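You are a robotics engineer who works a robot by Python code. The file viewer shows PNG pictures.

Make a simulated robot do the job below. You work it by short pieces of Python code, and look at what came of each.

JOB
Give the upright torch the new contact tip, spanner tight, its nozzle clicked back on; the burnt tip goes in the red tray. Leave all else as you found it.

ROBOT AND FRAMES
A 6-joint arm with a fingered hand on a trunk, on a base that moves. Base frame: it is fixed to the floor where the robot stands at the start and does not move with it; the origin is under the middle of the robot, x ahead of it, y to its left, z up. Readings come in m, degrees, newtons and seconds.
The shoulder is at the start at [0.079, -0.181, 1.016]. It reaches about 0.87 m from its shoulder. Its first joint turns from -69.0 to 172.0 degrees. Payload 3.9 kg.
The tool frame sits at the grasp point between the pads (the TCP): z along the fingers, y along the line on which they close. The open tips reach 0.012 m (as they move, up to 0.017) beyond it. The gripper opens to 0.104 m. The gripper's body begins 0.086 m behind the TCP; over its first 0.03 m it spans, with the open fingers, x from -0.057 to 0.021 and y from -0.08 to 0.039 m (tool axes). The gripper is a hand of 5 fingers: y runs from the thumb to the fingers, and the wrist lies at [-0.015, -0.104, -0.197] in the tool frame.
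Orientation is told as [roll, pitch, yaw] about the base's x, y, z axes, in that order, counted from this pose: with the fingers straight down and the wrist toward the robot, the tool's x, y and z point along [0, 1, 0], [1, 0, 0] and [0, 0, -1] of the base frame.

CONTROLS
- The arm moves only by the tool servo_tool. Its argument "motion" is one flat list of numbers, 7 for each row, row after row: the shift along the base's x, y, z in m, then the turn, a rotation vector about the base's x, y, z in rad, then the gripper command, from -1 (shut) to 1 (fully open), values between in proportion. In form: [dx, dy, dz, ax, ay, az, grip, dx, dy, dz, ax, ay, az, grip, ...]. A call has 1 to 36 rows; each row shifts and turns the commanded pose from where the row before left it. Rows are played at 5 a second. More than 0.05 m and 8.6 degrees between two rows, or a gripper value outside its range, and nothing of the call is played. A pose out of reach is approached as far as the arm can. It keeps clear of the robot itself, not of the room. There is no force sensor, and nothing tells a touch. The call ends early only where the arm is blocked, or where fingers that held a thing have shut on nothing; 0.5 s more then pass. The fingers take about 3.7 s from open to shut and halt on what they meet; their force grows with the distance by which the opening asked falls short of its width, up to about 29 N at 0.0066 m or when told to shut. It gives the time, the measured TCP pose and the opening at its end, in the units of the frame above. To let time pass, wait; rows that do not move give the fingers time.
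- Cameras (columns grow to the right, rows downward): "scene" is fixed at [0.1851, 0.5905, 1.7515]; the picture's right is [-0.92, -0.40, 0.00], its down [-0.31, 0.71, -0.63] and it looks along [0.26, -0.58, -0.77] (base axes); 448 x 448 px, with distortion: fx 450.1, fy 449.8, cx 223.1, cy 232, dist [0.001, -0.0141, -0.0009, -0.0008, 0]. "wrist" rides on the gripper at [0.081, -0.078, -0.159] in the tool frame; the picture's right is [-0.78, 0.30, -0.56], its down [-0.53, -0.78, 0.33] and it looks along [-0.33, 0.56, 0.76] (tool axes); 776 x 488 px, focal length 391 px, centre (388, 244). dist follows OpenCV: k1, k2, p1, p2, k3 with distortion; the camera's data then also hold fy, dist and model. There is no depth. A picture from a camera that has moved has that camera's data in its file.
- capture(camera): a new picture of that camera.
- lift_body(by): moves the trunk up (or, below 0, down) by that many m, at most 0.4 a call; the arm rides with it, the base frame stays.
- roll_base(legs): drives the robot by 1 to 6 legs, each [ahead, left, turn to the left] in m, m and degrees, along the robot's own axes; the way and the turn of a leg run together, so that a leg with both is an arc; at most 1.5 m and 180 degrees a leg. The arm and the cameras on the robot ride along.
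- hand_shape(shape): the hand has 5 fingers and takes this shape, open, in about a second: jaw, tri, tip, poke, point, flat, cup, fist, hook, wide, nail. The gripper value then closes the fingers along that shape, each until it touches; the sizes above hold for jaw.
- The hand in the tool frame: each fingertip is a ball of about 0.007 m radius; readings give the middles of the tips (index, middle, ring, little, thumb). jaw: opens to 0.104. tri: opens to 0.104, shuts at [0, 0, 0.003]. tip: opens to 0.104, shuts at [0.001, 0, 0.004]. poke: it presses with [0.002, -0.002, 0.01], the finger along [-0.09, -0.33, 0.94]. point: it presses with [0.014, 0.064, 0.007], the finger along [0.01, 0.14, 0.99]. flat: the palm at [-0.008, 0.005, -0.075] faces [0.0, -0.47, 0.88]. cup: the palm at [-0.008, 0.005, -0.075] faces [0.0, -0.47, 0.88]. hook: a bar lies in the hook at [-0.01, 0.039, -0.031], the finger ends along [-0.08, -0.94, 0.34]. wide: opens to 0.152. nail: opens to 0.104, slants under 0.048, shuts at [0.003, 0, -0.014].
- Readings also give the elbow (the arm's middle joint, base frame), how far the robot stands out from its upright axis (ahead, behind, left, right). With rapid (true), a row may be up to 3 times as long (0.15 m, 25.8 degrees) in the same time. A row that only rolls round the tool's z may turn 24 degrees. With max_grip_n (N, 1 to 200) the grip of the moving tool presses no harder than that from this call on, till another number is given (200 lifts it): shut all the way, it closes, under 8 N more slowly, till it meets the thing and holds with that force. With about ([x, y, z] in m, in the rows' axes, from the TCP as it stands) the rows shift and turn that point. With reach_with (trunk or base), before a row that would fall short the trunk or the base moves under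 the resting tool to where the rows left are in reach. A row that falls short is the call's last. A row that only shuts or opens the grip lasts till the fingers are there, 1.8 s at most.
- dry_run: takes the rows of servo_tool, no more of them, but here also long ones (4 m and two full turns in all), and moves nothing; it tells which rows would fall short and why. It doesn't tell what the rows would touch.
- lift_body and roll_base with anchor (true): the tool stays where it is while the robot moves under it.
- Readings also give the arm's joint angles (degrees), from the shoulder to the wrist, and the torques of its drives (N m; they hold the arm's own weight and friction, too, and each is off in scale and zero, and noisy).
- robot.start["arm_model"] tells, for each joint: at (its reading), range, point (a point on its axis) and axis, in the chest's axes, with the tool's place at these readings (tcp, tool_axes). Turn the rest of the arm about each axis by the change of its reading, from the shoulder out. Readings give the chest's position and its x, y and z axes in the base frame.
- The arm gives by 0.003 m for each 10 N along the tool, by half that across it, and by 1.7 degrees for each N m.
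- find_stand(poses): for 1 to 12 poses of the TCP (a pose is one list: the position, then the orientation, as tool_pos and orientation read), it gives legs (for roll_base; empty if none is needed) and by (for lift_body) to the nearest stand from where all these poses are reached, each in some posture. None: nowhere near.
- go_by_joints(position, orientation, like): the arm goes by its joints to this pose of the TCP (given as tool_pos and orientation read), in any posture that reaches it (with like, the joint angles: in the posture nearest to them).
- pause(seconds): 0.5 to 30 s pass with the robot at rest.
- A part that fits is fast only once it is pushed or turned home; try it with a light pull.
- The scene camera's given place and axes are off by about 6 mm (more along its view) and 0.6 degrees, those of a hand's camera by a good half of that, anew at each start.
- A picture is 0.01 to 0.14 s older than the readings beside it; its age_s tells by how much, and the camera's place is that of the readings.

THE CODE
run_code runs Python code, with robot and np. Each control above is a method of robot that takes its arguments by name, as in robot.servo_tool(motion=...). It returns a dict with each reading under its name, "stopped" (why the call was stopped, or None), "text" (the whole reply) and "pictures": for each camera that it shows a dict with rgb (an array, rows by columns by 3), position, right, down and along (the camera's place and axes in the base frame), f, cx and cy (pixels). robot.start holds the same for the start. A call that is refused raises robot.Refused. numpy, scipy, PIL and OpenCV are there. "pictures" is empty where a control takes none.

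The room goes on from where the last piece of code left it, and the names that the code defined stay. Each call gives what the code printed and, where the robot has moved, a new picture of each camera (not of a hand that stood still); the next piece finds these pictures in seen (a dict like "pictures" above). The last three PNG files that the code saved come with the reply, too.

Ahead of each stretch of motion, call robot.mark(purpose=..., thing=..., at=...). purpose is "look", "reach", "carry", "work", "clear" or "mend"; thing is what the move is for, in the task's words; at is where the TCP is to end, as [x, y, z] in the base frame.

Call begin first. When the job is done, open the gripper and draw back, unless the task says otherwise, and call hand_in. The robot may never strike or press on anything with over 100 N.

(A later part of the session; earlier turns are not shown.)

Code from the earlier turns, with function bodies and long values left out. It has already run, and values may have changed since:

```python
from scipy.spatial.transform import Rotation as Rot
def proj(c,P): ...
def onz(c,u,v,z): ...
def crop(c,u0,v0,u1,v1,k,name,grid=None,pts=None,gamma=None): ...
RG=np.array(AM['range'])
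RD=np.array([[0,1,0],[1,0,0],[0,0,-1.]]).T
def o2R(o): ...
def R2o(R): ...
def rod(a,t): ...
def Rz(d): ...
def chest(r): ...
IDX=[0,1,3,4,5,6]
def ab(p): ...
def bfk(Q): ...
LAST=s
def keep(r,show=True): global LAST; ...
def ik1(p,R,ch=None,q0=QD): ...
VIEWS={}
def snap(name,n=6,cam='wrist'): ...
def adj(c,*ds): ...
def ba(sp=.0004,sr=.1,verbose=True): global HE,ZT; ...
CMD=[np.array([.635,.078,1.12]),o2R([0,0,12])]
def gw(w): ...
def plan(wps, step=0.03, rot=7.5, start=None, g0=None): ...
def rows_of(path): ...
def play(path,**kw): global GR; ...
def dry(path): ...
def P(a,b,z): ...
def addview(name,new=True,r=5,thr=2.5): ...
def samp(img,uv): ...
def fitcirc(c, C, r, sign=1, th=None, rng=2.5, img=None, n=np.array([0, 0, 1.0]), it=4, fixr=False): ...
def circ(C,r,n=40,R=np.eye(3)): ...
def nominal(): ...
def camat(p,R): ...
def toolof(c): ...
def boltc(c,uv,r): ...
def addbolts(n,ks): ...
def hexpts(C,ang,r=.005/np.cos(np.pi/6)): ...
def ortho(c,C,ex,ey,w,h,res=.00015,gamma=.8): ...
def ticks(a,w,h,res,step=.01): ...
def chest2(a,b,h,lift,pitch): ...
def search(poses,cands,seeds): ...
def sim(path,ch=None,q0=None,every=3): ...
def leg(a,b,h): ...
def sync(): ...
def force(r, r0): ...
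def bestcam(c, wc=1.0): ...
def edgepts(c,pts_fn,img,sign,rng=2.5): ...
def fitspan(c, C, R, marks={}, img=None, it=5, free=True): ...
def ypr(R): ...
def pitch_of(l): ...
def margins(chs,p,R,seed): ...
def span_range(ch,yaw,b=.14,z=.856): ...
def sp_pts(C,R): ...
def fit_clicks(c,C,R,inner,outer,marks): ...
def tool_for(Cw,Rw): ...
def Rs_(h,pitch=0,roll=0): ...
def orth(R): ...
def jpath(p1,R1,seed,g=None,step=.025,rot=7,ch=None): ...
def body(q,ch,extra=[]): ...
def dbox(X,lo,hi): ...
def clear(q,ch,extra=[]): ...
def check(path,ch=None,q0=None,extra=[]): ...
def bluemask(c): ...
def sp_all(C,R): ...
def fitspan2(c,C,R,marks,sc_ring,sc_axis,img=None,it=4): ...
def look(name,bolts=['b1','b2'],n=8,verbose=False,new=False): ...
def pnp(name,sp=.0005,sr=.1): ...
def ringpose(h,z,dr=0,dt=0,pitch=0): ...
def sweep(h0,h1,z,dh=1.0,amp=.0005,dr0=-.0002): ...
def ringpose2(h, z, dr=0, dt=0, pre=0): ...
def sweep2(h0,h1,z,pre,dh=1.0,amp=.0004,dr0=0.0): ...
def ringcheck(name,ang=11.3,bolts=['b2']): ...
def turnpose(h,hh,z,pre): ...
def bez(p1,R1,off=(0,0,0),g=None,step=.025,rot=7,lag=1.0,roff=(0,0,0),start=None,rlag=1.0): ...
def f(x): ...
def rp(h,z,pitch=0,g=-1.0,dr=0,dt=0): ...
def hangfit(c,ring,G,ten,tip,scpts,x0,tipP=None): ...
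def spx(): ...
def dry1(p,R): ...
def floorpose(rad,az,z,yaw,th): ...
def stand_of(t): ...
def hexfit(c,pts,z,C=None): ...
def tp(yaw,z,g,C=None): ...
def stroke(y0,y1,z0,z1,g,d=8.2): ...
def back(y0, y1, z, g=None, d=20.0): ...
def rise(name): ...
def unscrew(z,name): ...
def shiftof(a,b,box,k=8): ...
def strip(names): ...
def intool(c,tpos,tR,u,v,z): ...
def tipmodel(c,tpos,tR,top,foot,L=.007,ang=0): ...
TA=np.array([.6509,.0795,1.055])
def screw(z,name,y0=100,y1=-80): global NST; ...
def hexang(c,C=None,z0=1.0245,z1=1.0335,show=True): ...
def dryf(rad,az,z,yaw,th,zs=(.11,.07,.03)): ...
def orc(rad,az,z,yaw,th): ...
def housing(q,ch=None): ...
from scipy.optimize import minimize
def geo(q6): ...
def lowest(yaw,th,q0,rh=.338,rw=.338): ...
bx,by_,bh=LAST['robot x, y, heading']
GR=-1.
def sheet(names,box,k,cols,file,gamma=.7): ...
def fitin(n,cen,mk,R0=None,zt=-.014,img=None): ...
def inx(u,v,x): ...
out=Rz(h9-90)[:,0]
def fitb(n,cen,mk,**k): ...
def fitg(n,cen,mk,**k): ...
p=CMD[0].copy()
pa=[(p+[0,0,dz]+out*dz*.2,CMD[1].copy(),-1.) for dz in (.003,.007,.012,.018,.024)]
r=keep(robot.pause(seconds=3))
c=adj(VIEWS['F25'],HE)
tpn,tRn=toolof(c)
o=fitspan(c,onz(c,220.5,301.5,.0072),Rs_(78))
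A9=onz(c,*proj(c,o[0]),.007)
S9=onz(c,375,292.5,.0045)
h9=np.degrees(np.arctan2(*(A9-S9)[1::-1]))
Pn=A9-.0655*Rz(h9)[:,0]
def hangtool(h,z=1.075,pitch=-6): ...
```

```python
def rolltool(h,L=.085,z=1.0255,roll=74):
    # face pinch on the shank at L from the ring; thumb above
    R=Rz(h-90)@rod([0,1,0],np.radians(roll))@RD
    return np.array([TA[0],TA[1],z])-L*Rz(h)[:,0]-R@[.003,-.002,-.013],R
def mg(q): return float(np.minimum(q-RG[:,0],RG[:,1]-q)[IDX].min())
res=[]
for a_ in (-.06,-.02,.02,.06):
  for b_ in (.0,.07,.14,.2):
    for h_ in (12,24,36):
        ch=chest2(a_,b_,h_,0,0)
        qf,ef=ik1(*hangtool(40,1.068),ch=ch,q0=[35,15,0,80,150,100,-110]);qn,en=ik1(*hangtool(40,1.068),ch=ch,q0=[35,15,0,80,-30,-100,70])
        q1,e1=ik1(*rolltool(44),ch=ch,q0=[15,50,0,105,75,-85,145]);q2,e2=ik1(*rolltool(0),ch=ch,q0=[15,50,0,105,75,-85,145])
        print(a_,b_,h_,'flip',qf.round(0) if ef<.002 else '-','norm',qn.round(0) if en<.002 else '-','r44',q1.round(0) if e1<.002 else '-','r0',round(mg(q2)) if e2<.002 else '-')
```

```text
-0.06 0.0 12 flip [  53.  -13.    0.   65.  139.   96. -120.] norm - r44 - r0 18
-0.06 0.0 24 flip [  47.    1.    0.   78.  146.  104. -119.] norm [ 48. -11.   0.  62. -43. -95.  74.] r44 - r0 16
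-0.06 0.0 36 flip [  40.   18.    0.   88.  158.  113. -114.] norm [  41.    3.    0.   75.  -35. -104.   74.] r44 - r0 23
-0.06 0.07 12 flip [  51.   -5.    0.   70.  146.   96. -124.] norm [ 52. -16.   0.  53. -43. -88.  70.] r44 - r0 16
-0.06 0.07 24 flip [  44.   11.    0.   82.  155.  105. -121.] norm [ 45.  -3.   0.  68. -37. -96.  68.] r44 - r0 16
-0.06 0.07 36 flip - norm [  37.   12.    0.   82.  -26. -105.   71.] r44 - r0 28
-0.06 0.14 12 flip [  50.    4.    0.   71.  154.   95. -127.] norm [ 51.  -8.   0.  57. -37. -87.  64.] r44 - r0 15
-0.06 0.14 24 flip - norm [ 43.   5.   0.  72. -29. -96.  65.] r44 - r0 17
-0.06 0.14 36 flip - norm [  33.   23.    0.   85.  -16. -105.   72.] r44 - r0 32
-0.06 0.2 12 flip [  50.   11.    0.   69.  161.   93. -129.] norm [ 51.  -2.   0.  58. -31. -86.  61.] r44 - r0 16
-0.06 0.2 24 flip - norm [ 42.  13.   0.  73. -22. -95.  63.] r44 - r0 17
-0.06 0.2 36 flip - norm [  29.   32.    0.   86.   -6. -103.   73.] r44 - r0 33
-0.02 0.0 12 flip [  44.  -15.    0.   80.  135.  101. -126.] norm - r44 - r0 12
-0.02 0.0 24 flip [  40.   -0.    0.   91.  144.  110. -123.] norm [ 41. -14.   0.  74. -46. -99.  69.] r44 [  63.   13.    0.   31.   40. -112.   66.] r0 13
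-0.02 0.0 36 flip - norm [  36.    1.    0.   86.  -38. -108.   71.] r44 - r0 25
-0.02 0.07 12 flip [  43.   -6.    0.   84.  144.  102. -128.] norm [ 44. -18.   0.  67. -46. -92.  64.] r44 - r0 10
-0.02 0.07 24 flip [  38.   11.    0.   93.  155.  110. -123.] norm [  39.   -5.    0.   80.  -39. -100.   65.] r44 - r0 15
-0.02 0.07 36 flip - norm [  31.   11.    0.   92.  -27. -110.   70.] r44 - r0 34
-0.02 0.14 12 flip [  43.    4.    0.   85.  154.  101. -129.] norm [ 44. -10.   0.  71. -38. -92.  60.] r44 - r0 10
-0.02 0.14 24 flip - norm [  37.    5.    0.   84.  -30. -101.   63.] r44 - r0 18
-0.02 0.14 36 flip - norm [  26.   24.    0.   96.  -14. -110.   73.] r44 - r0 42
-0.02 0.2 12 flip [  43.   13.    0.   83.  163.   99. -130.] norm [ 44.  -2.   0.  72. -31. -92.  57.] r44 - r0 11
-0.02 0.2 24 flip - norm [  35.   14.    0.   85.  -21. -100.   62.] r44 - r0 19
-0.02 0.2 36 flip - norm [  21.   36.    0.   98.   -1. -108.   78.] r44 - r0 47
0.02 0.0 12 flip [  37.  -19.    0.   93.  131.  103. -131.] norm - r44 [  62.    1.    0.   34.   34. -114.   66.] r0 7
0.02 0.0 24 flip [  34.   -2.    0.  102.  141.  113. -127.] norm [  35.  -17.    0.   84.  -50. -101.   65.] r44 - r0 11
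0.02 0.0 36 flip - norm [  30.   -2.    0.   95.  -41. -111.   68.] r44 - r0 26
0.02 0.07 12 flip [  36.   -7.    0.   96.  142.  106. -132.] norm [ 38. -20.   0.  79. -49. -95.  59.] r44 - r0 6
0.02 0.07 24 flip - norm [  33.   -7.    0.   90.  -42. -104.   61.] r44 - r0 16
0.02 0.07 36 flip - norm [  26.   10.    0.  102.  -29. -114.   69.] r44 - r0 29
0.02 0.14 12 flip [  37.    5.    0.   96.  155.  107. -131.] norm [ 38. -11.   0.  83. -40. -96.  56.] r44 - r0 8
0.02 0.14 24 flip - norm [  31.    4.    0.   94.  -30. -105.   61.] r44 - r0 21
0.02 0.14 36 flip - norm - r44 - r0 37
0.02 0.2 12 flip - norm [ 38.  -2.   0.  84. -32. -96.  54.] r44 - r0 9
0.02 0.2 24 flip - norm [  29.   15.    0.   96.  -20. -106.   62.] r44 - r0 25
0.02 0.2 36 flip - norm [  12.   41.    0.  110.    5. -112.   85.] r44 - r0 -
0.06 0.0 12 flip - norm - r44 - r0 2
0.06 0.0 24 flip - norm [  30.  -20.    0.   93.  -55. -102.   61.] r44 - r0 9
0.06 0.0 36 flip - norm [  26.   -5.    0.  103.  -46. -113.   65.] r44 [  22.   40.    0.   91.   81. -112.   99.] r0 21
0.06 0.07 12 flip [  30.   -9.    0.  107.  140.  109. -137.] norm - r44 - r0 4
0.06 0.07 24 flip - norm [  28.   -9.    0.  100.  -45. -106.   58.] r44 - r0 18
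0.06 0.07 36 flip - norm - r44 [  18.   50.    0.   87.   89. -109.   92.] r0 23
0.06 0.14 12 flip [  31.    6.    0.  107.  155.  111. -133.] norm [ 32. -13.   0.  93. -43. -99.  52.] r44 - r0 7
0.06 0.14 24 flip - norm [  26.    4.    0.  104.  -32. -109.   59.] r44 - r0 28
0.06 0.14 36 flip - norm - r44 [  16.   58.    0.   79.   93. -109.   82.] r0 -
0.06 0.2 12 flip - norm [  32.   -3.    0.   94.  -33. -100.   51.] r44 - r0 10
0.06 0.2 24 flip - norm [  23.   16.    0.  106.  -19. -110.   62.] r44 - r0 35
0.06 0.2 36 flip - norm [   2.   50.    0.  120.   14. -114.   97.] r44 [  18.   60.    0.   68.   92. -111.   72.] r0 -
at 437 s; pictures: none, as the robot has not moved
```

```python
def rolltool(h,L=.085,z=1.0255,roll=82,gc=(0,-.001,.003)):
    R=Rz(h-90)@rod([0,1,0],np.radians(roll))@RD
    return np.array([TA[0],TA[1],z])-L*Rz(h)[:,0]-R@np.array(gc),R
def hrange(ch,q0,h0=-10):
    q,e=ik1(*rolltool(h0),ch=ch,q0=q0)
    if e>.002: return None
    lim=[]
    for sg in (-1,1):
        qq=q;h=h0
        while abs(h)<90:
            q2,e=ik1(*rolltool(h+sg*5),ch=ch,q0=qq)
            if e>.002 or q2[1]<-8: break
            qq=q2;h+=sg*5
        lim.append(h)
    return lim,q.round(0)
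for st in ((-.02,.07,18),(-.02,.07,24),(-.02,0,24),(.02,0,24),(.02,.12,12),(.02,.07,16),(.0325,.2,24),(.06,.14,12),(-.06,0,34)):
    ch=chest2(*st,0,0)
    print(st,hrange(ch,[15,50,0,105,75,-85,145]),hrange(ch,[15,50,0,105,-105,85,-35]),[ik1(*hangtool(h,1.068),ch=ch,q0=[35,15,0,80,150,100,-110]) for h in (15,)])
```

```text
(-0.02, 0.07, 18) ([-40, 25], array([ 27.,  14.,   0.,  92.,  53., -93., 130.])) ([-55, 25], array([  29.,   23.,    0.,   71., -118.,   84.,  -68.])) [(array([  46.9,   -5.8,    0. ,   78.5,  133.1,  114. , -105.8]), np.float64(0.0373))]
(-0.02, 0.07, 24) ([-55, 30], array([ 21.,  24.,   0.,  98.,  60., -87., 136.])) ([-55, 30], array([  23.,   32.,    0.,   75., -110.,   80.,  -64.])) [(array([  44.3,    1.8,    0. ,   84.3,  137.2,  114. , -105.3]), np.float64(0.1447))]
(-0.02, 0, 24) ([-35, 35], array([ 23.,  12.,   0.,  98.,  48., -91., 137.])) ([-50, 30], array([  25.,   22.,    0.,   78., -120.,   80.,  -59.])) [(array([  47.5,   -7.4,    0. ,   77.7,  130.2,  114. , -101.2]), np.float64(0.1166))]
(0.02, 0, 24) ([-30, 30], array([ 17.,  12.,   0., 108.,  48., -92., 140.])) ([-45, 45], array([  18.,   25.,    0.,   88., -118.,   80.,  -55.])) [(array([  40.5,  -10.7,    0. ,   90.8,  123.6,  114. , -107.5]), np.float64(0.1897))]
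(0.02, 0.12, 12) ([-40, 20], array([ 25.,  15.,   0.,  96.,  57., -97., 128.])) ([-55, 25], array([  27.,   23.,    0.,   74., -116.,   88.,  -71.])) [(array([  41. ,   -8.1,    0. ,   89.3,  130.9,  114. , -114.1]), np.float64(0.0321))]
(0.02, 0.07, 16) ([-35, 20], array([ 22.,  13.,   0., 101.,  53., -95., 132.])) ([-55, 35], array([  23.,   23.,    0.,   80., -117.,   85.,  -64.])) [(array([  40.5,  -10.5,    0. ,   90.1,  126.8,  114. , -111.9]), np.float64(0.0829))]
(0.0325, 0.2, 24) ([-35, 20], array([  4.,  56.,   0., 101.,  90., -69., 130.])) ([-75, 30], array([  7.,  52.,   0.,  76., -85.,  73., -74.])) [(array([  33.2,   24.6,    0. ,  101. ,  159.9,  114. , -105.2]), np.float64(0.2992))]
(0.06, 0.14, 12) ([-45, 15], array([ 18.,  22.,   0., 105.,  63., -95., 131.])) ([-60, 35], array([  20.,   29.,    0.,   82., -110.,   87.,  -69.])) [(array([  34.6,   -6.4,    0. ,  101.7,  130.1,  114. , -119.7]), np.float64(0.111))]
(-0.06, 0, 34) ([-45, 30], array([ 20.,  28.,   0.,  97.,  58., -81., 142.])) ([-55, 30], array([  22.,   35.,    0.,   74., -110.,   73.,  -58.])) [(array([ 49.7,   7. ,   0. ,  73.6, 141.2, 114. , -95.8]), np.float64(0.1624))]
at 437 s; pictures: none, as the robot has not moved
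```

```python
Rg=Rz(h9-90)@rod([0,1,0],np.radians(6.5))@RD
pg2=Pn-Rg@[.003,-.001,-.0142];w=pg2+Rg@[-.015,-.104,-.197]
hb=22.;Bc=w-.343*Rz(hb-50)[:,0];print(hb,Bc,ab(Bc))
L=leg(*ab(Bc)[:2],hb);print(L)
r=keep(robot.roll_base(legs=[L]));sync()
bx,by_,bh=LAST['robot x, y, heading'];chF=chest(LAST);print(np.hypot(w[0]-bx,w[1]-by_),bx,by_,bh)
pa=plan([(pg2+[0,0,.014],Rg,gw(.019),.012,6)])
dry(pa+[(pg2+[0,0,.005],Rg,GR),(pg2,Rg,GR)])
```

```text
22.0 [0.1782 0.0523 0.2003] [0.1852 0.0141 0.2003]
[-0.008147322847102864, -0.051786681556052344, -2.6999999999999993]
stopped: stopped in leg 1: the held thing left the tool; the commanded pose is now the measured one | t 439.7 pos [0.5485, -0.1741, 0.021] ori [0.1, 5.1, -44.9] w 0.0001 q [17.3, 14.2, 0.0, 47.9, 142.6, 27.8, -76.2]
0.34153813446260095 0.1825 0.0571 21.6
every row is in reach
fingertips at the last pose, as now bent (base frame): [[0.569, -0.104, 0.005], [0.565, -0.118, 0.046], [0.561, -0.133, 0.053], [0.558, -0.144, 0.058], [0.558, -0.105, 0.008]]
at 440 s; pictures: scene, wrist
```

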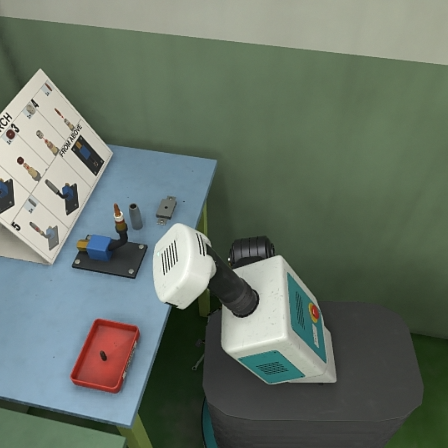

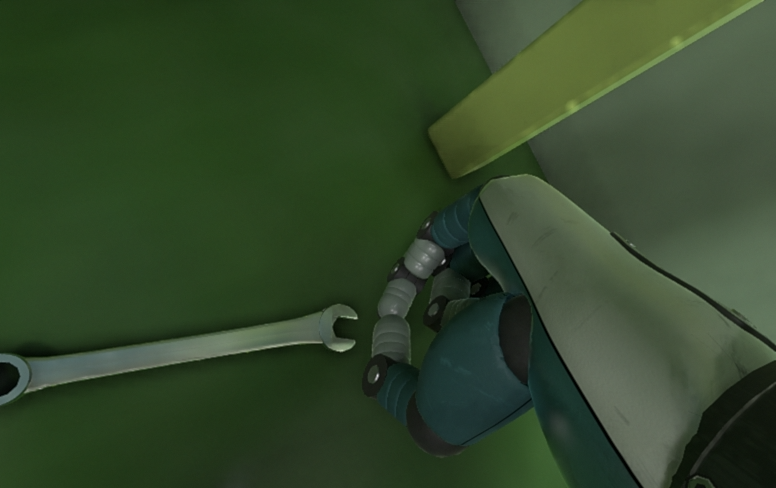

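```python
r=play(pa,max_grip_n=5)
cF=snap('F26',6);c=adj(cF,HE);tpn,tRn=toolof(c);print(tpn,r['fingertips']);crop(cF,220,210,470,410,4,'a.png',grid=10,gamma=.7)
```

```text
stopped: None | t 441.3 pos [0.5634, -0.1076, 0.006] ori [0.0, 6.5, -9.7] w 0.0193 q [22.0, 11.9, 0.0, 40.5, 136.2, 8.2, -102.0]
   off cmd mm [-0.1  0.2 -0.8] deg [0.   0.   0.16]
[ 0.5623 -0.1064  0.0069] [[0.0016, 0.0168, -0.0132], [-0.0087, -0.0049, -0.0461], [-0.0251, -0.0067, -0.0538], [-0.0375, -0.008, -0.0615], [0.002, -0.0179, -0.0149]]
at 441 s; pictures: scene, wrist, a.png
```

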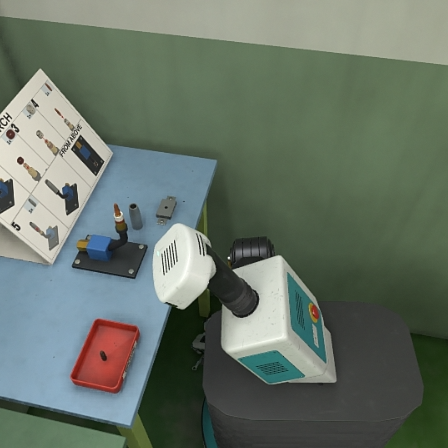

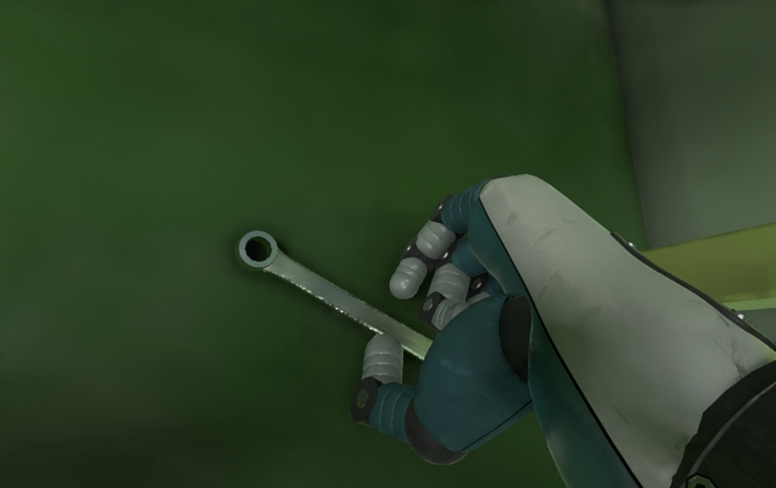

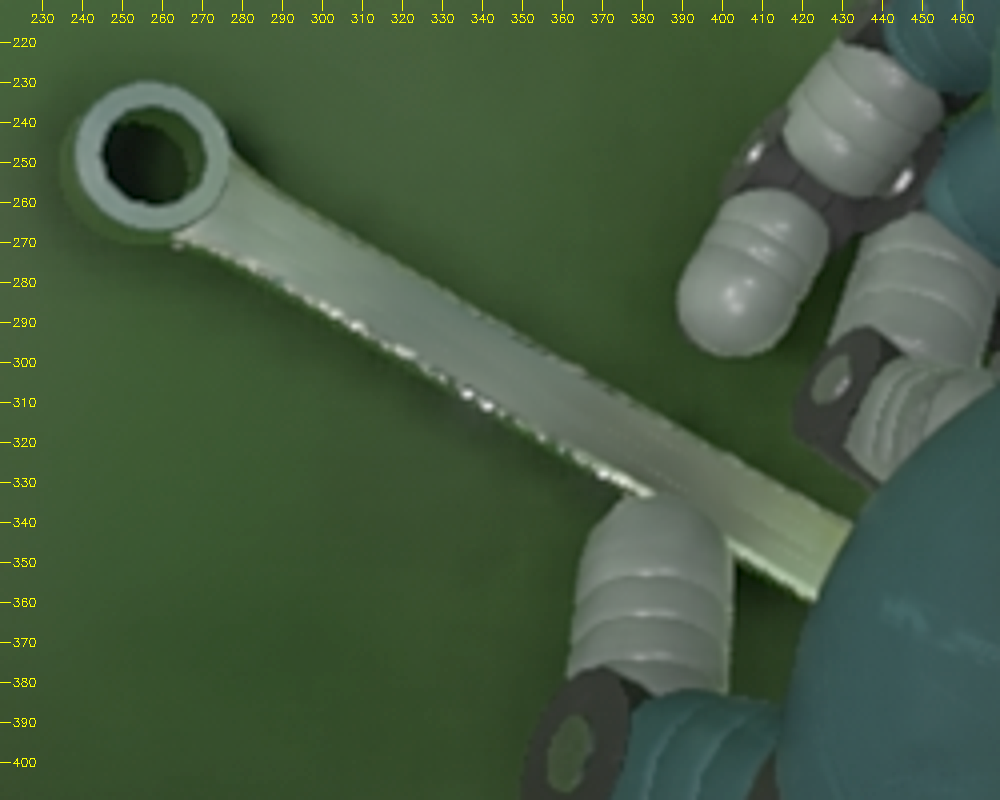

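```python
A9=onz(c,257.3,248.3,.007);S9=onz(c,415,343,.0045);h9=np.degrees(np.arctan2(*(A9-S9)[1::-1]));print(A9,h9)
Pn=A9-.0665*Rz(h9)[:,0];Pn[2]=.007
Rg=Rz(h9-90)@rod([0,1,0],np.radians(6.5))@RD
pg2=Pn-Rg@[.003,-.002,-.0142];pt=CMD[0]+(pg2-tpn)+[0,0,-.0006];print((pg2-tpn)*1e3,pt)
pa=[(pt+[0,0,dz],Rg,GR) for dz in (.011,.008,.0055,.0035,.002,.001,0)]
dry(pa)
r=play(pa);print(r['fingertips'],r['joint torques'])
snap('F27',4)
r=play([(CMD[0].copy(),CMD[1].copy(),-1.)]*2,max_grip_n=5);print(r['fingertips'],r['joint torques'])
snap('F28',4)
sheet(['F27','F28','F10','F11'],(210,200,470,400),2,2,'a.png')
```

```text
[ 0.5745 -0.0403  0.007 ] 80.60445016986637
[  1.2289  -2.5587 -14.1876] [ 0.5647 -0.1104 -0.008 ]
every row is in reach
fingertips at the last pose, as now bent (base frame): [[0.583, -0.112, 0.002], [0.565, -0.12, 0.038], [0.56, -0.135, 0.046], [0.558, -0.147, 0.053], [0.549, -0.106, 0.008]]
stopped: None | t 443.2 pos [0.5666, -0.1113, -0.0061] ori [0.1, 6.3, -9.4] w 0.0194 q [29.3, 8.3, 0.0, 28.6, 94.3, 8.1, -63.0]
   off cmd mm [ 1.9 -0.9  1.9] deg [ 0.07 -0.21 -0.02]
[[0.0029, 0.0154, -0.016], [-0.0083, -0.0046, -0.047], [-0.0251, -0.0067, -0.0538], [-0.0375, -0.008, -0.0615], [0.002, -0.0179, -0.0149]] [1.88, 1.96, -0.09, 1.14, 0.0, -0.23, -0.11]
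stopped: None | t 445.3 pos [0.568, -0.1121, -0.0067] ori [0.1, 6.4, -9.3] w 0.0071 q [29.4, 8.4, 0.0, 28.6, 95.5, 7.9, -64.2]
   off cmd mm [ 3.3 -1.7  1.3] deg [ 0.08 -0.11  0.08]
[[0.0041, 0.0081, -0.0155], [-0.0079, -0.0033, -0.0554], [-0.025, -0.0061, -0.0625], [-0.0373, -0.0072, -0.0672], [0.0029, -0.0129, -0.0146]] [0.81, 1.98, -0.14, 0.29, 0.05, -0.2, -0.12]
at 445 s; pictures: scene, wrist, a.png
```

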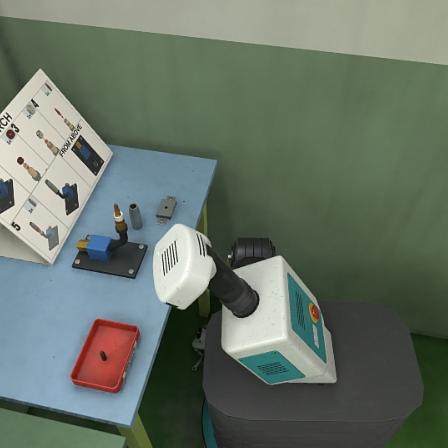

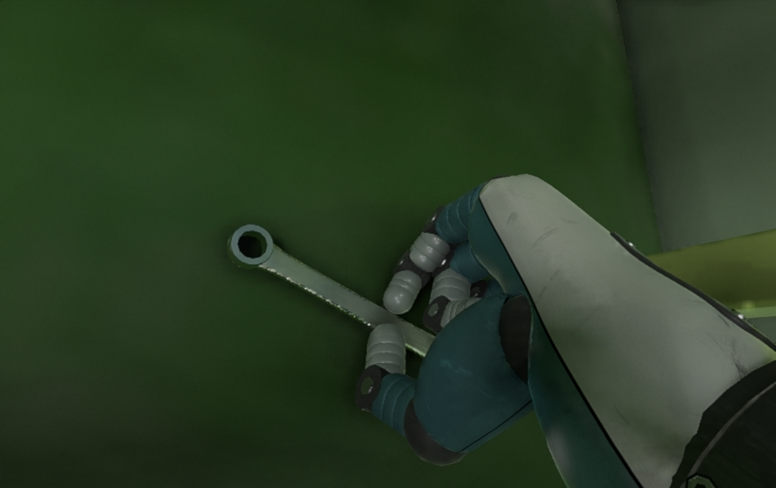

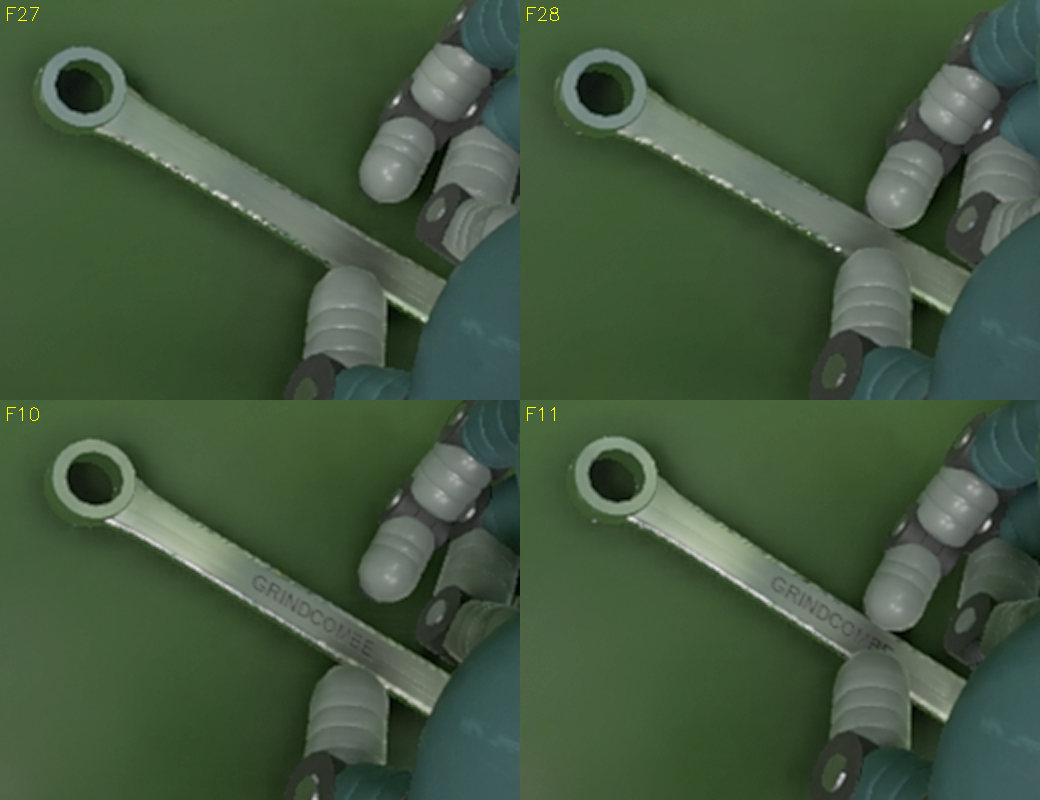

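```python
def softik(p,Rw,ch,q0,lo=None,hi=None,wy=.15):
    lo_=RG[IDX,0]+6;hi_=RG[IDX,1]-np.array([6,6,6,7,3,6]);lo_[1]=4 if lo is None else lo;lo_[2]=25
    def g(x):
        a,b,Pp,A=bfk(np.insert(x*50,2,0.)[None]);return ch[0]+ch[1]@a[0],ch[1]@b[0]
    def f(x):
        rv=Rot.from_matrix(g(x)[1]@Rw.T).as_rotvec();return 10*(rv[0]**2+rv[1]**2+wy*rv[2]**2)
    o=minimize(f,np.clip(np.array(q0,float)[IDX],lo_,hi_)/50,method='SLSQP',bounds=list(zip(lo_/50,hi_/50)),constraints=[dict(type='eq',fun=lambda x:10*(g(x)[0]-p))],options=dict(maxiter=100))
    q=np.insert(o.x*50,2,0.);R=g(o.x)[1];return q,R,o.success
q=np.array([15,14,0,55,145,30,-90.])
for z in (.03,.06,.09,.13):
    for az,yaw in ((-48,-55),(-44,-70)):
        p=np.array([bx,by_,z])+.45*Rz(bh+az)[:,0]
        q,R,ok=softik(p,o2R([0,0,bh+yaw]),chF,q);print(z,az,ok,q.round(0),R2o(R).round(0),housing(q,chF)['w'],housing(q,chF)['el'])
print(np.hypot(CMD[0][0]-bx,CMD[0][1]-by_),np.degrees(np.arctan2(CMD[0][1]-by_,CMD[0][0]-bx))-bh)
ST=(-.02,.07,21);chU=chest2(*ST,-.038,0);B0=P(ST[0],ST[1],0)
pU=B0+.45*Rz(ST[2]-44)[:,0]+[0,0,.53];print(ab(pU))
for p in [pU,P(.39,-.17,.65),P(.41,-.15,.8),P(.43,-.13,.92),P(.5,-.11,1.03),hangtool(40,1.072)[0]]:
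    q,R,ok=softik(p,o2R([0,0,-50]),chU,q);print(ab(p).round(3),ok,q.round(0),R2o(R).round(0))
```

```text
0.03 -48 True [ 19.  11.   0.  49. 129.  26. -76.] [ -0.  -0. -33.] (0.345, -48, 0.227) (0.267, -67, 0.517)
0.03 -44 True [ 25.   8.   0.  46. 132.  38. -70.] [ -0.  -0. -48.] (0.351, -39, 0.227) (0.264, -58, 0.512)
0.06 -48 True [ 12.  14.   0.  63. 141.  31. -87.] [  0.  -0. -33.] (0.345, -48, 0.257) (0.266, -75, 0.527)
0.06 -44 True [ 18.   9.   0.  61. 140.  43. -78.] [  0.  -0. -48.] (0.351, -39, 0.257) (0.252, -68, 0.516)
0.09 -48 True [  7.  16.   0.  74. 148.  36. -92.] [  0.  -0. -33.] (0.345, -48, 0.287) (0.272, -82, 0.538)
0.09 -44 True [ 13.  11.   0.  73. 145.  49. -84.] [ -0.   0. -48.] (0.351, -39, 0.287) (0.251, -74, 0.523)
0.13 -48 True [  2.  19.   0.  86. 154.  43. -96.] [  0.   0. -33.] (0.345, -48, 0.327) (0.286, -87, 0.553)
0.13 -44 True [  7.  13.   0.  85. 150.  55. -88.] [  0.  -0. -48.] (0.351, -39, 0.327) (0.256, -81, 0.533)
0.4172971404295572 -45.257983394089116
[ 0.3486 -0.1881  0.53  ]
[ 0.349 -0.188  0.53 ] True [  8.   8.   0.  42. 140.  44. -82.] [  0.  -0. -50.]
[ 0.39 -0.17  0.65] True [  -1.   11.    0.   79.  154.   68. -100.] [  0.  -0. -50.]
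[ 0.41 -0.15  0.8 ] True [  -1.   13.    0.  107.  157.   94. -111.] [ -0.  -0. -51.]
[ 0.43 -0.13  0.92] True [   8.   13.    0.  121.  157.  112. -123.] [  0.  -1. -48.]
[ 0.5  -0.11  1.03] True [  23.    6.    0.  120.  145.  112. -143.] [  1.  -9. -40.]
[ 0.595 -0.092  1.061] True [  44.    6.    0.   92.  149.  112. -136.] [  1.  -2. -44.]
at 445 s; pictures: none, as the robot has not moved
```

```python
p=CMD[0].copy();R0_=CMD[1].copy();out=Rz(bh-48)[:,0]
pE=np.array([bx,by_,.13])+.458*out;RE=o2R([0,0,bh-68]);rv=Rot.from_matrix(RE@R0_.T).as_rotvec()
pa=[]
for dz,f in zip((.002,.005,.009,.015,.023,.032,.043,.056,.071,.087,.103,.117,.128,.135,.138),(.02,.06,.12,.2,.29,.38,.47,.56,.65,.74,.82,.89,.95,.99,1)):
    pa.append((np.array([*(p[:2]+(pE-p)[:2]*f),p[2]+dz]),Rot.from_rotvec(rv*f).as_matrix()@R0_,-1.))
t=robot.dry_run(motion=rows_of(pa))['text'];print(t)
if 'every row' in t:
    r=play(pa);print(r['fingertips']);snap('F29',6);crop(VIEWS['F29'],190,200,470,420,4,'a.png',grid=10,gamma=.7)
```

```text
every row is in reach
fingertips at the last pose, as now bent (base frame): [[0.601, -0.15, 0.146], [0.585, -0.151, 0.186], [0.57, -0.159, 0.193], [0.561, -0.168, 0.199], [0.586, -0.136, 0.146]]
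stopped: None | t 448.6 pos [0.593, -0.1477, 0.1321] ori [0.1, 0.1, -46.1] w 0.0041 q [4.2, 17.4, 0.0, 86.5, 153.8, 52.7, -87.9]
   off cmd mm [ 0.3 -1.2  2.1] deg [ 0.14 -0.    0.3 ]
[[0.004, 0.0086, -0.0137], [-0.0069, -0.0019, -0.0572], [-0.0245, -0.0049, -0.0638], [-0.0371, -0.0056, -0.0688], [0.0029, -0.0129, -0.0146]]
at 449 s; pictures: scene, wrist, a.png
```

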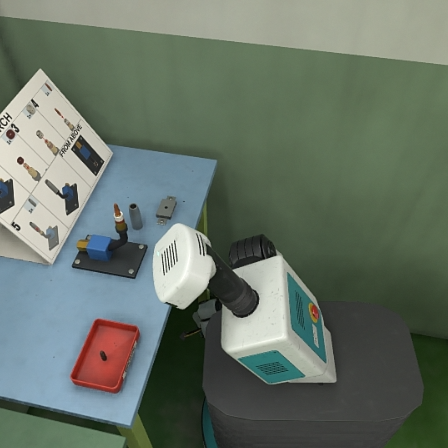

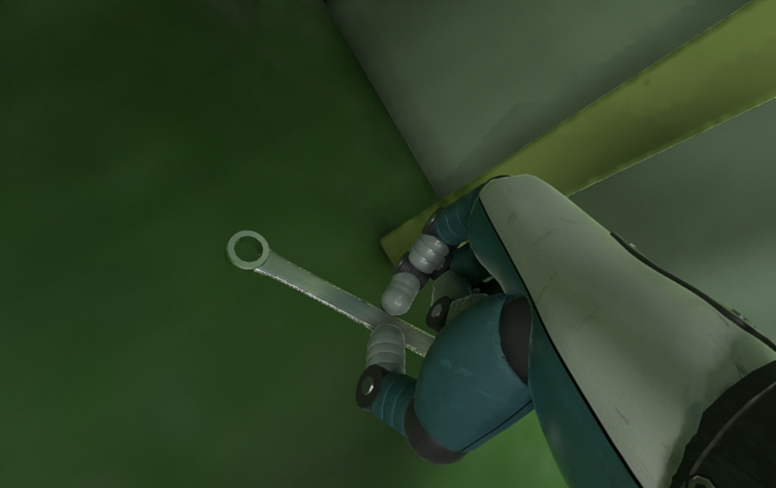

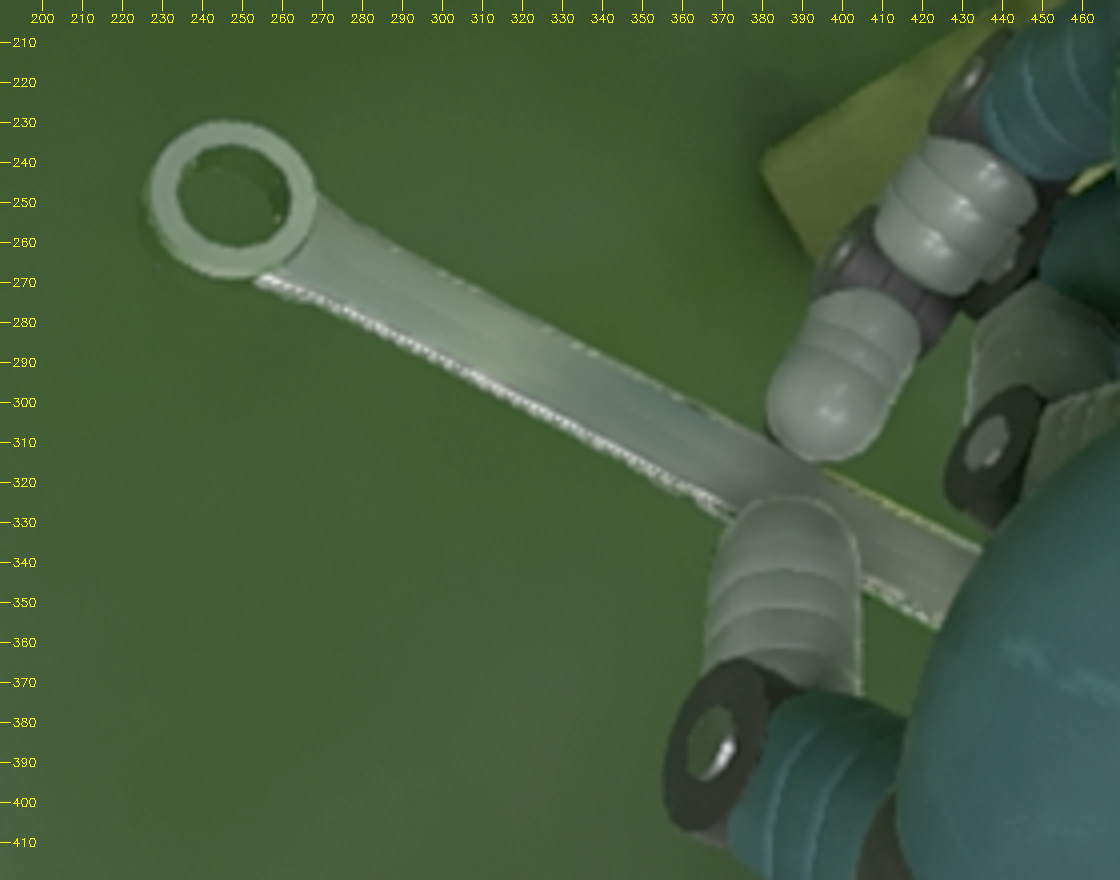

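```python
ST=(-.015,.075,21)
robot.mark(purpose='carry',thing='spanner',at=[float(x) for x in hangtool(40,1.04)[0]])
r=keep(robot.roll_base(legs=[leg(*ST)]));sync();print(r['fingertips'],r['robot x, y, heading'])
snap('F30',4);sheet(['F29','F30'],(210,200,470,400),2,2,'a.png')
```

```text
stopped: None | t 450.6 pos [0.3788, -0.1378, 0.1312] ori [0.2, 0.1, -46.9] w 0.0033 q [4.3, 17.4, 0.0, 86.5, 153.8, 52.6, -88.0]
[[0.0039, 0.0061, -0.0138], [-0.0069, -0.0019, -0.0572], [-0.0245, -0.0049, -0.0638], [-0.0371, -0.0056, -0.0688], [0.0029, -0.014, -0.013]] [-0.0341, 0.0696, 21.1]
at 451 s; pictures: scene, wrist, a.png
```

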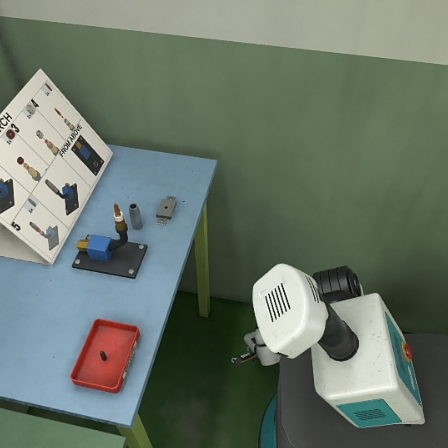

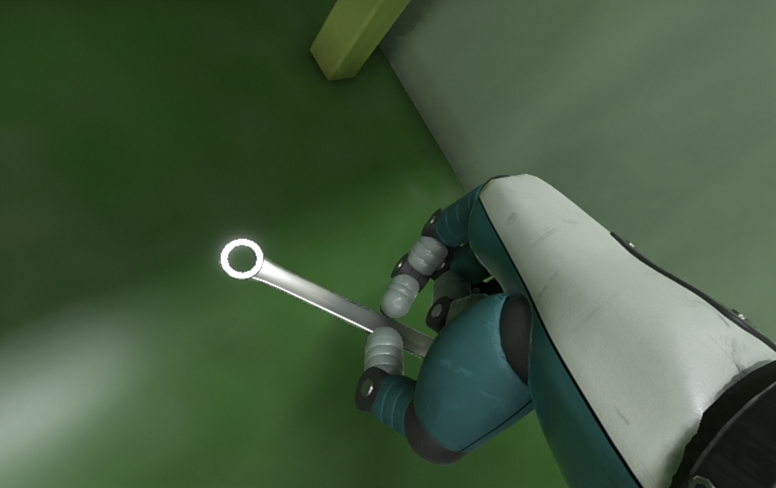

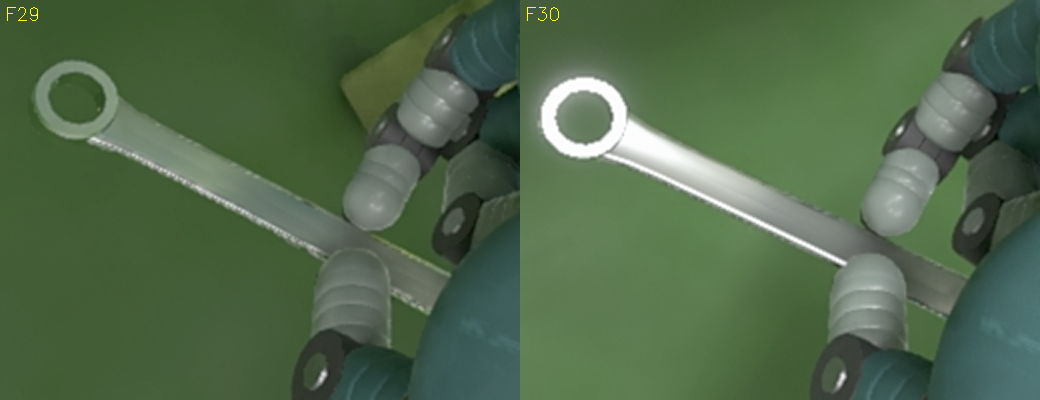

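```python
r=keep(robot.lift_body(by=.4));sync();print(r['fingertips'],r['trunk travel left (down, up)'])
snap('F31',4);sheet(['F30','F31'],(210,200,470,400),2,2,'a.png')
```

```text
stopped: the held thing left the tool; the commanded pose is now the measured one | t 454.4 pos [0.3826, -0.1367, 0.389] ori [0.7, -0.2, -46.8] w 0.0 q [1.4, 13.2, 0.0, 61.4, 149.4, 46.2, -89.7]
[[0.0035, 0.0021, -0.0139], [-0.0069, -0.0019, -0.0572], [-0.0245, -0.0049, -0.0638], [-0.0371, -0.0056, -0.0688], [0.0019, -0.0081, -0.0162]] [-0.248, 0.209]
at 454 s; pictures: scene, wrist, a.png
```

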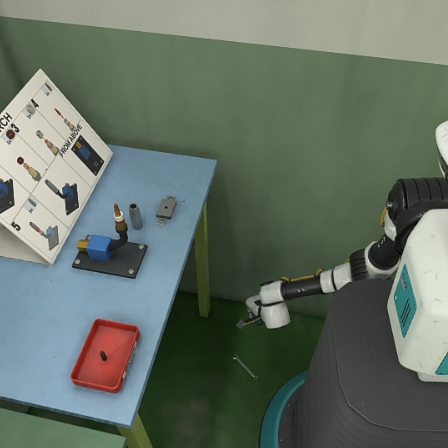

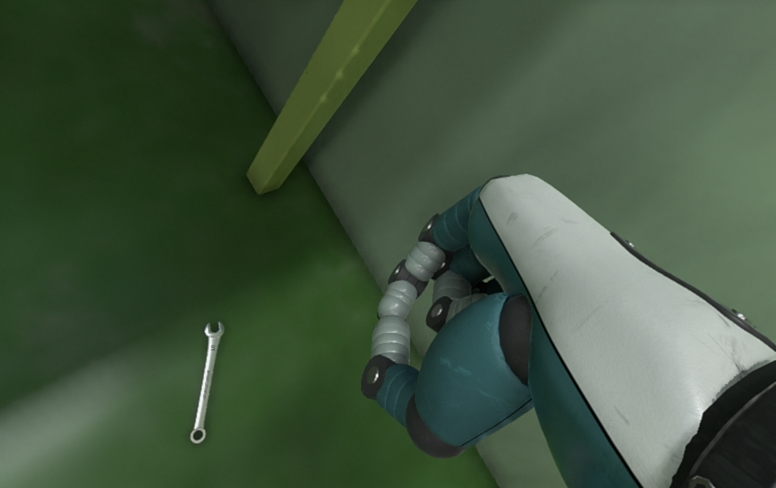

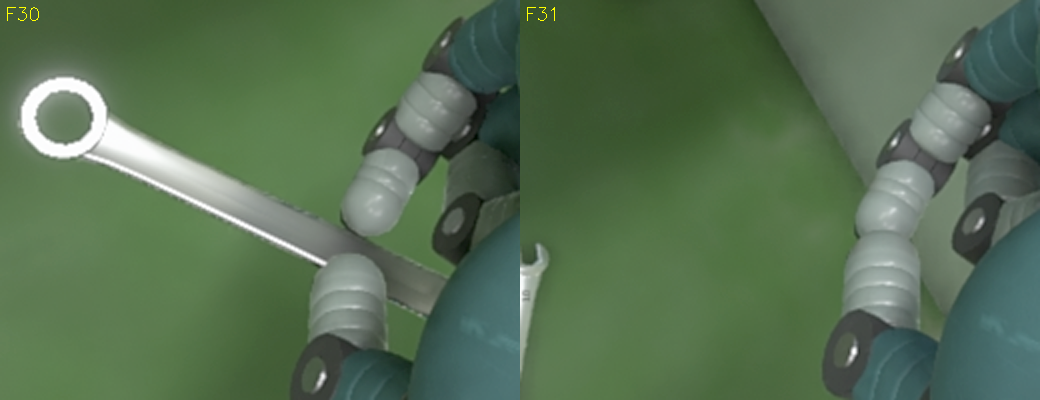

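```python
for n in ['W16','W17','W18','W19','N2']+['W%d'%i for i in range(38,50)]:
    if n in VIEWS:
        rd=VIEWS[n]['read'];print(n,rd['time'],rd['shape'],rd['tool_pos'],rd['orientation'],rd['width'],[rd['fingertips'][i] for i in (0,1,4)])
sheet([n for n in ['W16','W17','W18','W19'] if n in VIEWS],(210,200,470,400),2,2,'a.png')
sheet([n for n in ['W%d'%i for i in range(39,51)] if n in VIEWS],(190,200,450,400),1.5,3,'b.png')
```

```text
W16 49.3 tri [0.9097, 0.2997, 0.8785] [-0.1, -0.1, -75.1] 0.0916 [[0.0076, 0.0579, 0.0024], [-0.0102, 0.0516, 0.0034], [0.0017, -0.0567, 0.0019]]
W17 53.0 tri [0.9115, 0.303, 0.8615] [0.1, -0.1, -75.1] 0.0192 [[0.0094, 0.0153, 0.0034], [-0.0093, 0.016, 0.0041], [0.0, -0.0168, 0.0033]]
W18 54.9 tri [0.9132, 0.302, 0.8625] [0.1, -0.1, -75.1] 0.0 [[0.0083, 0.0018, 0.0035], [-0.0081, 0.0045, 0.0041], [0.0003, -0.0082, 0.0035]]
W19 56.1 tri [0.912, 0.302, 0.8753] [-0.1, -0.1, -75.0] 0.0 [[0.0079, -0.0002, 0.0024], [-0.008, 0.0049, 0.0056], [-0.0003, -0.007, 0.0026]]
N2 264.8 tri [0.6467, -0.1072, 0.8762] [0.4, 0.1, 40.9] 0.0005 [[0.0093, 0.005, 0.0052], [-0.0088, 0.0057, 0.0039], [0.0005, -0.009, 0.0028]]
W38 110.1 tri [0.5873, 0.0279, 1.0562] [0.1, 0.2, -50.1] 0.0951 [[0.0083, 0.0579, 0.0026], [-0.0091, 0.0547, 0.004], [-0.0003, -0.0598, 0.0024]]
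W39 117.6 tri [0.5914, 0.0256, 1.0284] [5.2, 0.0, -47.5] 0.0185 [[0.0082, 0.0164, 0.0039], [-0.0087, 0.0166, 0.0039], [0.0, -0.0185, 0.0032]]
W40 119.7 tri [0.5916, 0.026, 1.0284] [5.2, 0.0, -47.5] 0.006 [[0.0094, 0.0091, 0.0044], [-0.0085, 0.0101, 0.0032], [-0.0002, -0.0121, 0.0031]]
W41 121.8 tri [0.6154, 0.0076, 1.0347] [0.2, 0.2, -25.9] 0.006 [[0.0094, 0.0091, 0.0044], [-0.0085, 0.0101, 0.0032], [0.0012, -0.0122, 0.0032]]
W42 123.4 tri [0.6123, 0.0083, 1.0692] [0.1, 0.3, -27.7] 0.0 [[0.0091, 0.0023, 0.0039], [-0.0085, 0.004, 0.0037], [-0.0003, -0.0068, 0.0036]]
W43 125.7 tri [0.6276, 0.0374, 1.0258] [4.2, 0.0, -28.5] 0.0202 [[0.009, 0.0165, 0.0048], [-0.0081, 0.0169, 0.0032], [0.0005, -0.0184, 0.0028]]
W44 129.9 tri [0.6273, 0.039, 1.0305] [1.4, 0.5, -29.0] 0.001 [[0.009, 0.0095, 0.005], [-0.0096, 0.0044, 0.0031], [-0.0001, -0.0036, 0.001]]
W45 131.9 tri [0.6277, 0.0377, 1.0252] [4.0, 0.0, -28.9] 0.0203 [[0.0091, 0.0169, 0.0038], [-0.0096, 0.0173, 0.0047], [0.0006, -0.0184, 0.003]]
W46 133.6 tri [0.6278, 0.0378, 1.0252] [4.0, 0.0, -28.9] 0.0044 [[0.0096, 0.0104, 0.0049], [-0.009, 0.0108, 0.0041], [-0.0002, -0.0112, 0.0033]]
W47 135.0 tri [0.6283, 0.0376, 1.0305] [2.3, 0.0, -29.0] 0.0051 [[0.0096, 0.0104, 0.0049], [-0.009, 0.0108, 0.0041], [-0.0002, -0.0112, 0.0033]]
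W48 136.8 tri [0.6278, 0.0386, 1.0426] [2.3, -0.1, -29.1] 0.0052 [[0.0096, 0.0104, 0.0049], [-0.009, 0.0108, 0.0041], [-0.0002, -0.0112, 0.0033]]
W49 138.4 tri [0.6278, 0.0381, 1.0703] [1.8, -0.1, -28.9] 0.0 [[0.0097, 0.0038, 0.0034], [-0.0081, 0.0054, 0.0036], [-0.0005, -0.0049, 0.003]]
at 454 s; pictures: a.png, b.png
```

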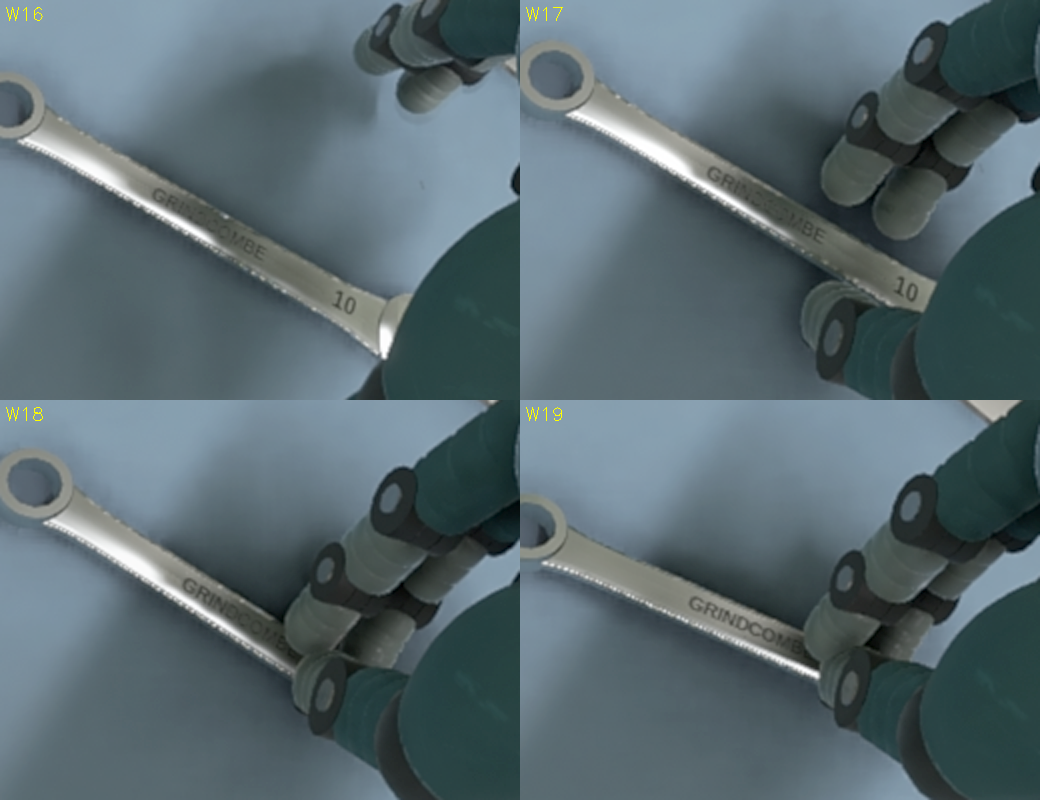

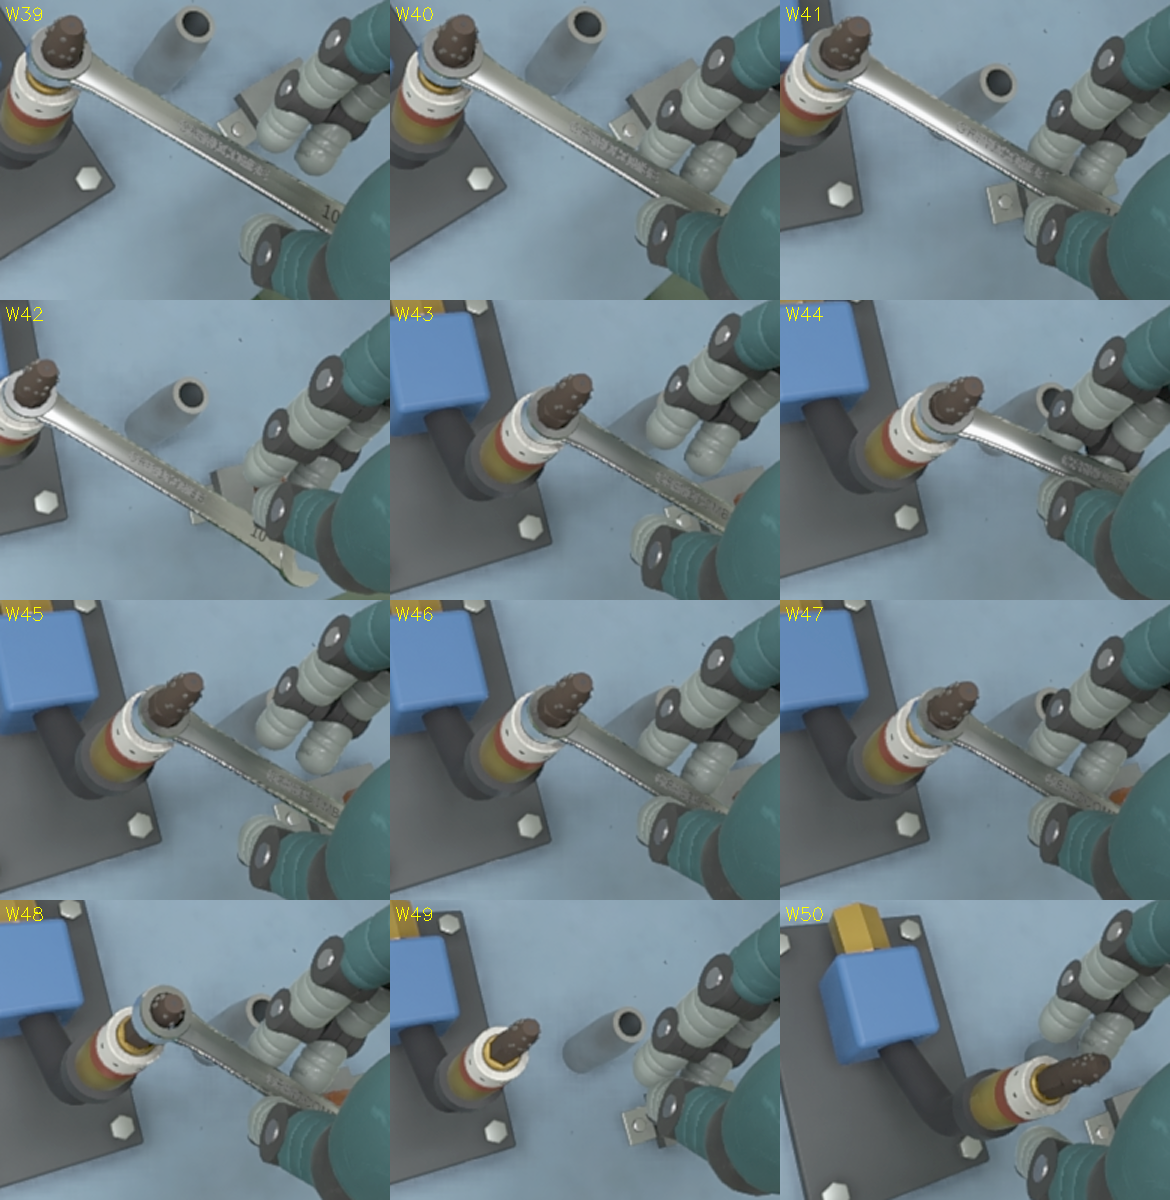

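```python
c=adj(VIEWS['F31'],HE);s=snap('FS2',8,'scene')
crop(VIEWS['F31'],160,310,260,455,6,'a.png',grid=10,gamma=.8);crop(s,220,340,280,395,14,'b.png',grid=5,gamma=.7)
A9=onz(c,198,435.5,.007);J9=onz(c,214.5,328,.004);h9=np.degrees(np.arctan2(*(A9-J9)[1::-1]));print(A9,J9,h9,np.linalg.norm(A9-J9))
bx,by_,bh=LAST['robot x, y, heading']
pol=lambda x:(round(float(np.hypot(x[0]-bx,x[1]-by_)),3),round(float(np.degrees(np.arctan2(x[1]-by_,x[0]-bx))-bh),1))
print(pol(A9),pol(J9),ab(A9),ab(J9))
```

```text
[ 0.3343 -0.102   0.007 ] [ 0.4467 -0.1548  0.004 ] 154.83368692539108 0.1242397874839148
(0.406, -46.1) (0.531, -46.1) [ 0.3058 -0.1693  0.007 ] [ 0.4048 -0.2443  0.004 ]
at 454 s; pictures: a.png, b.png
```

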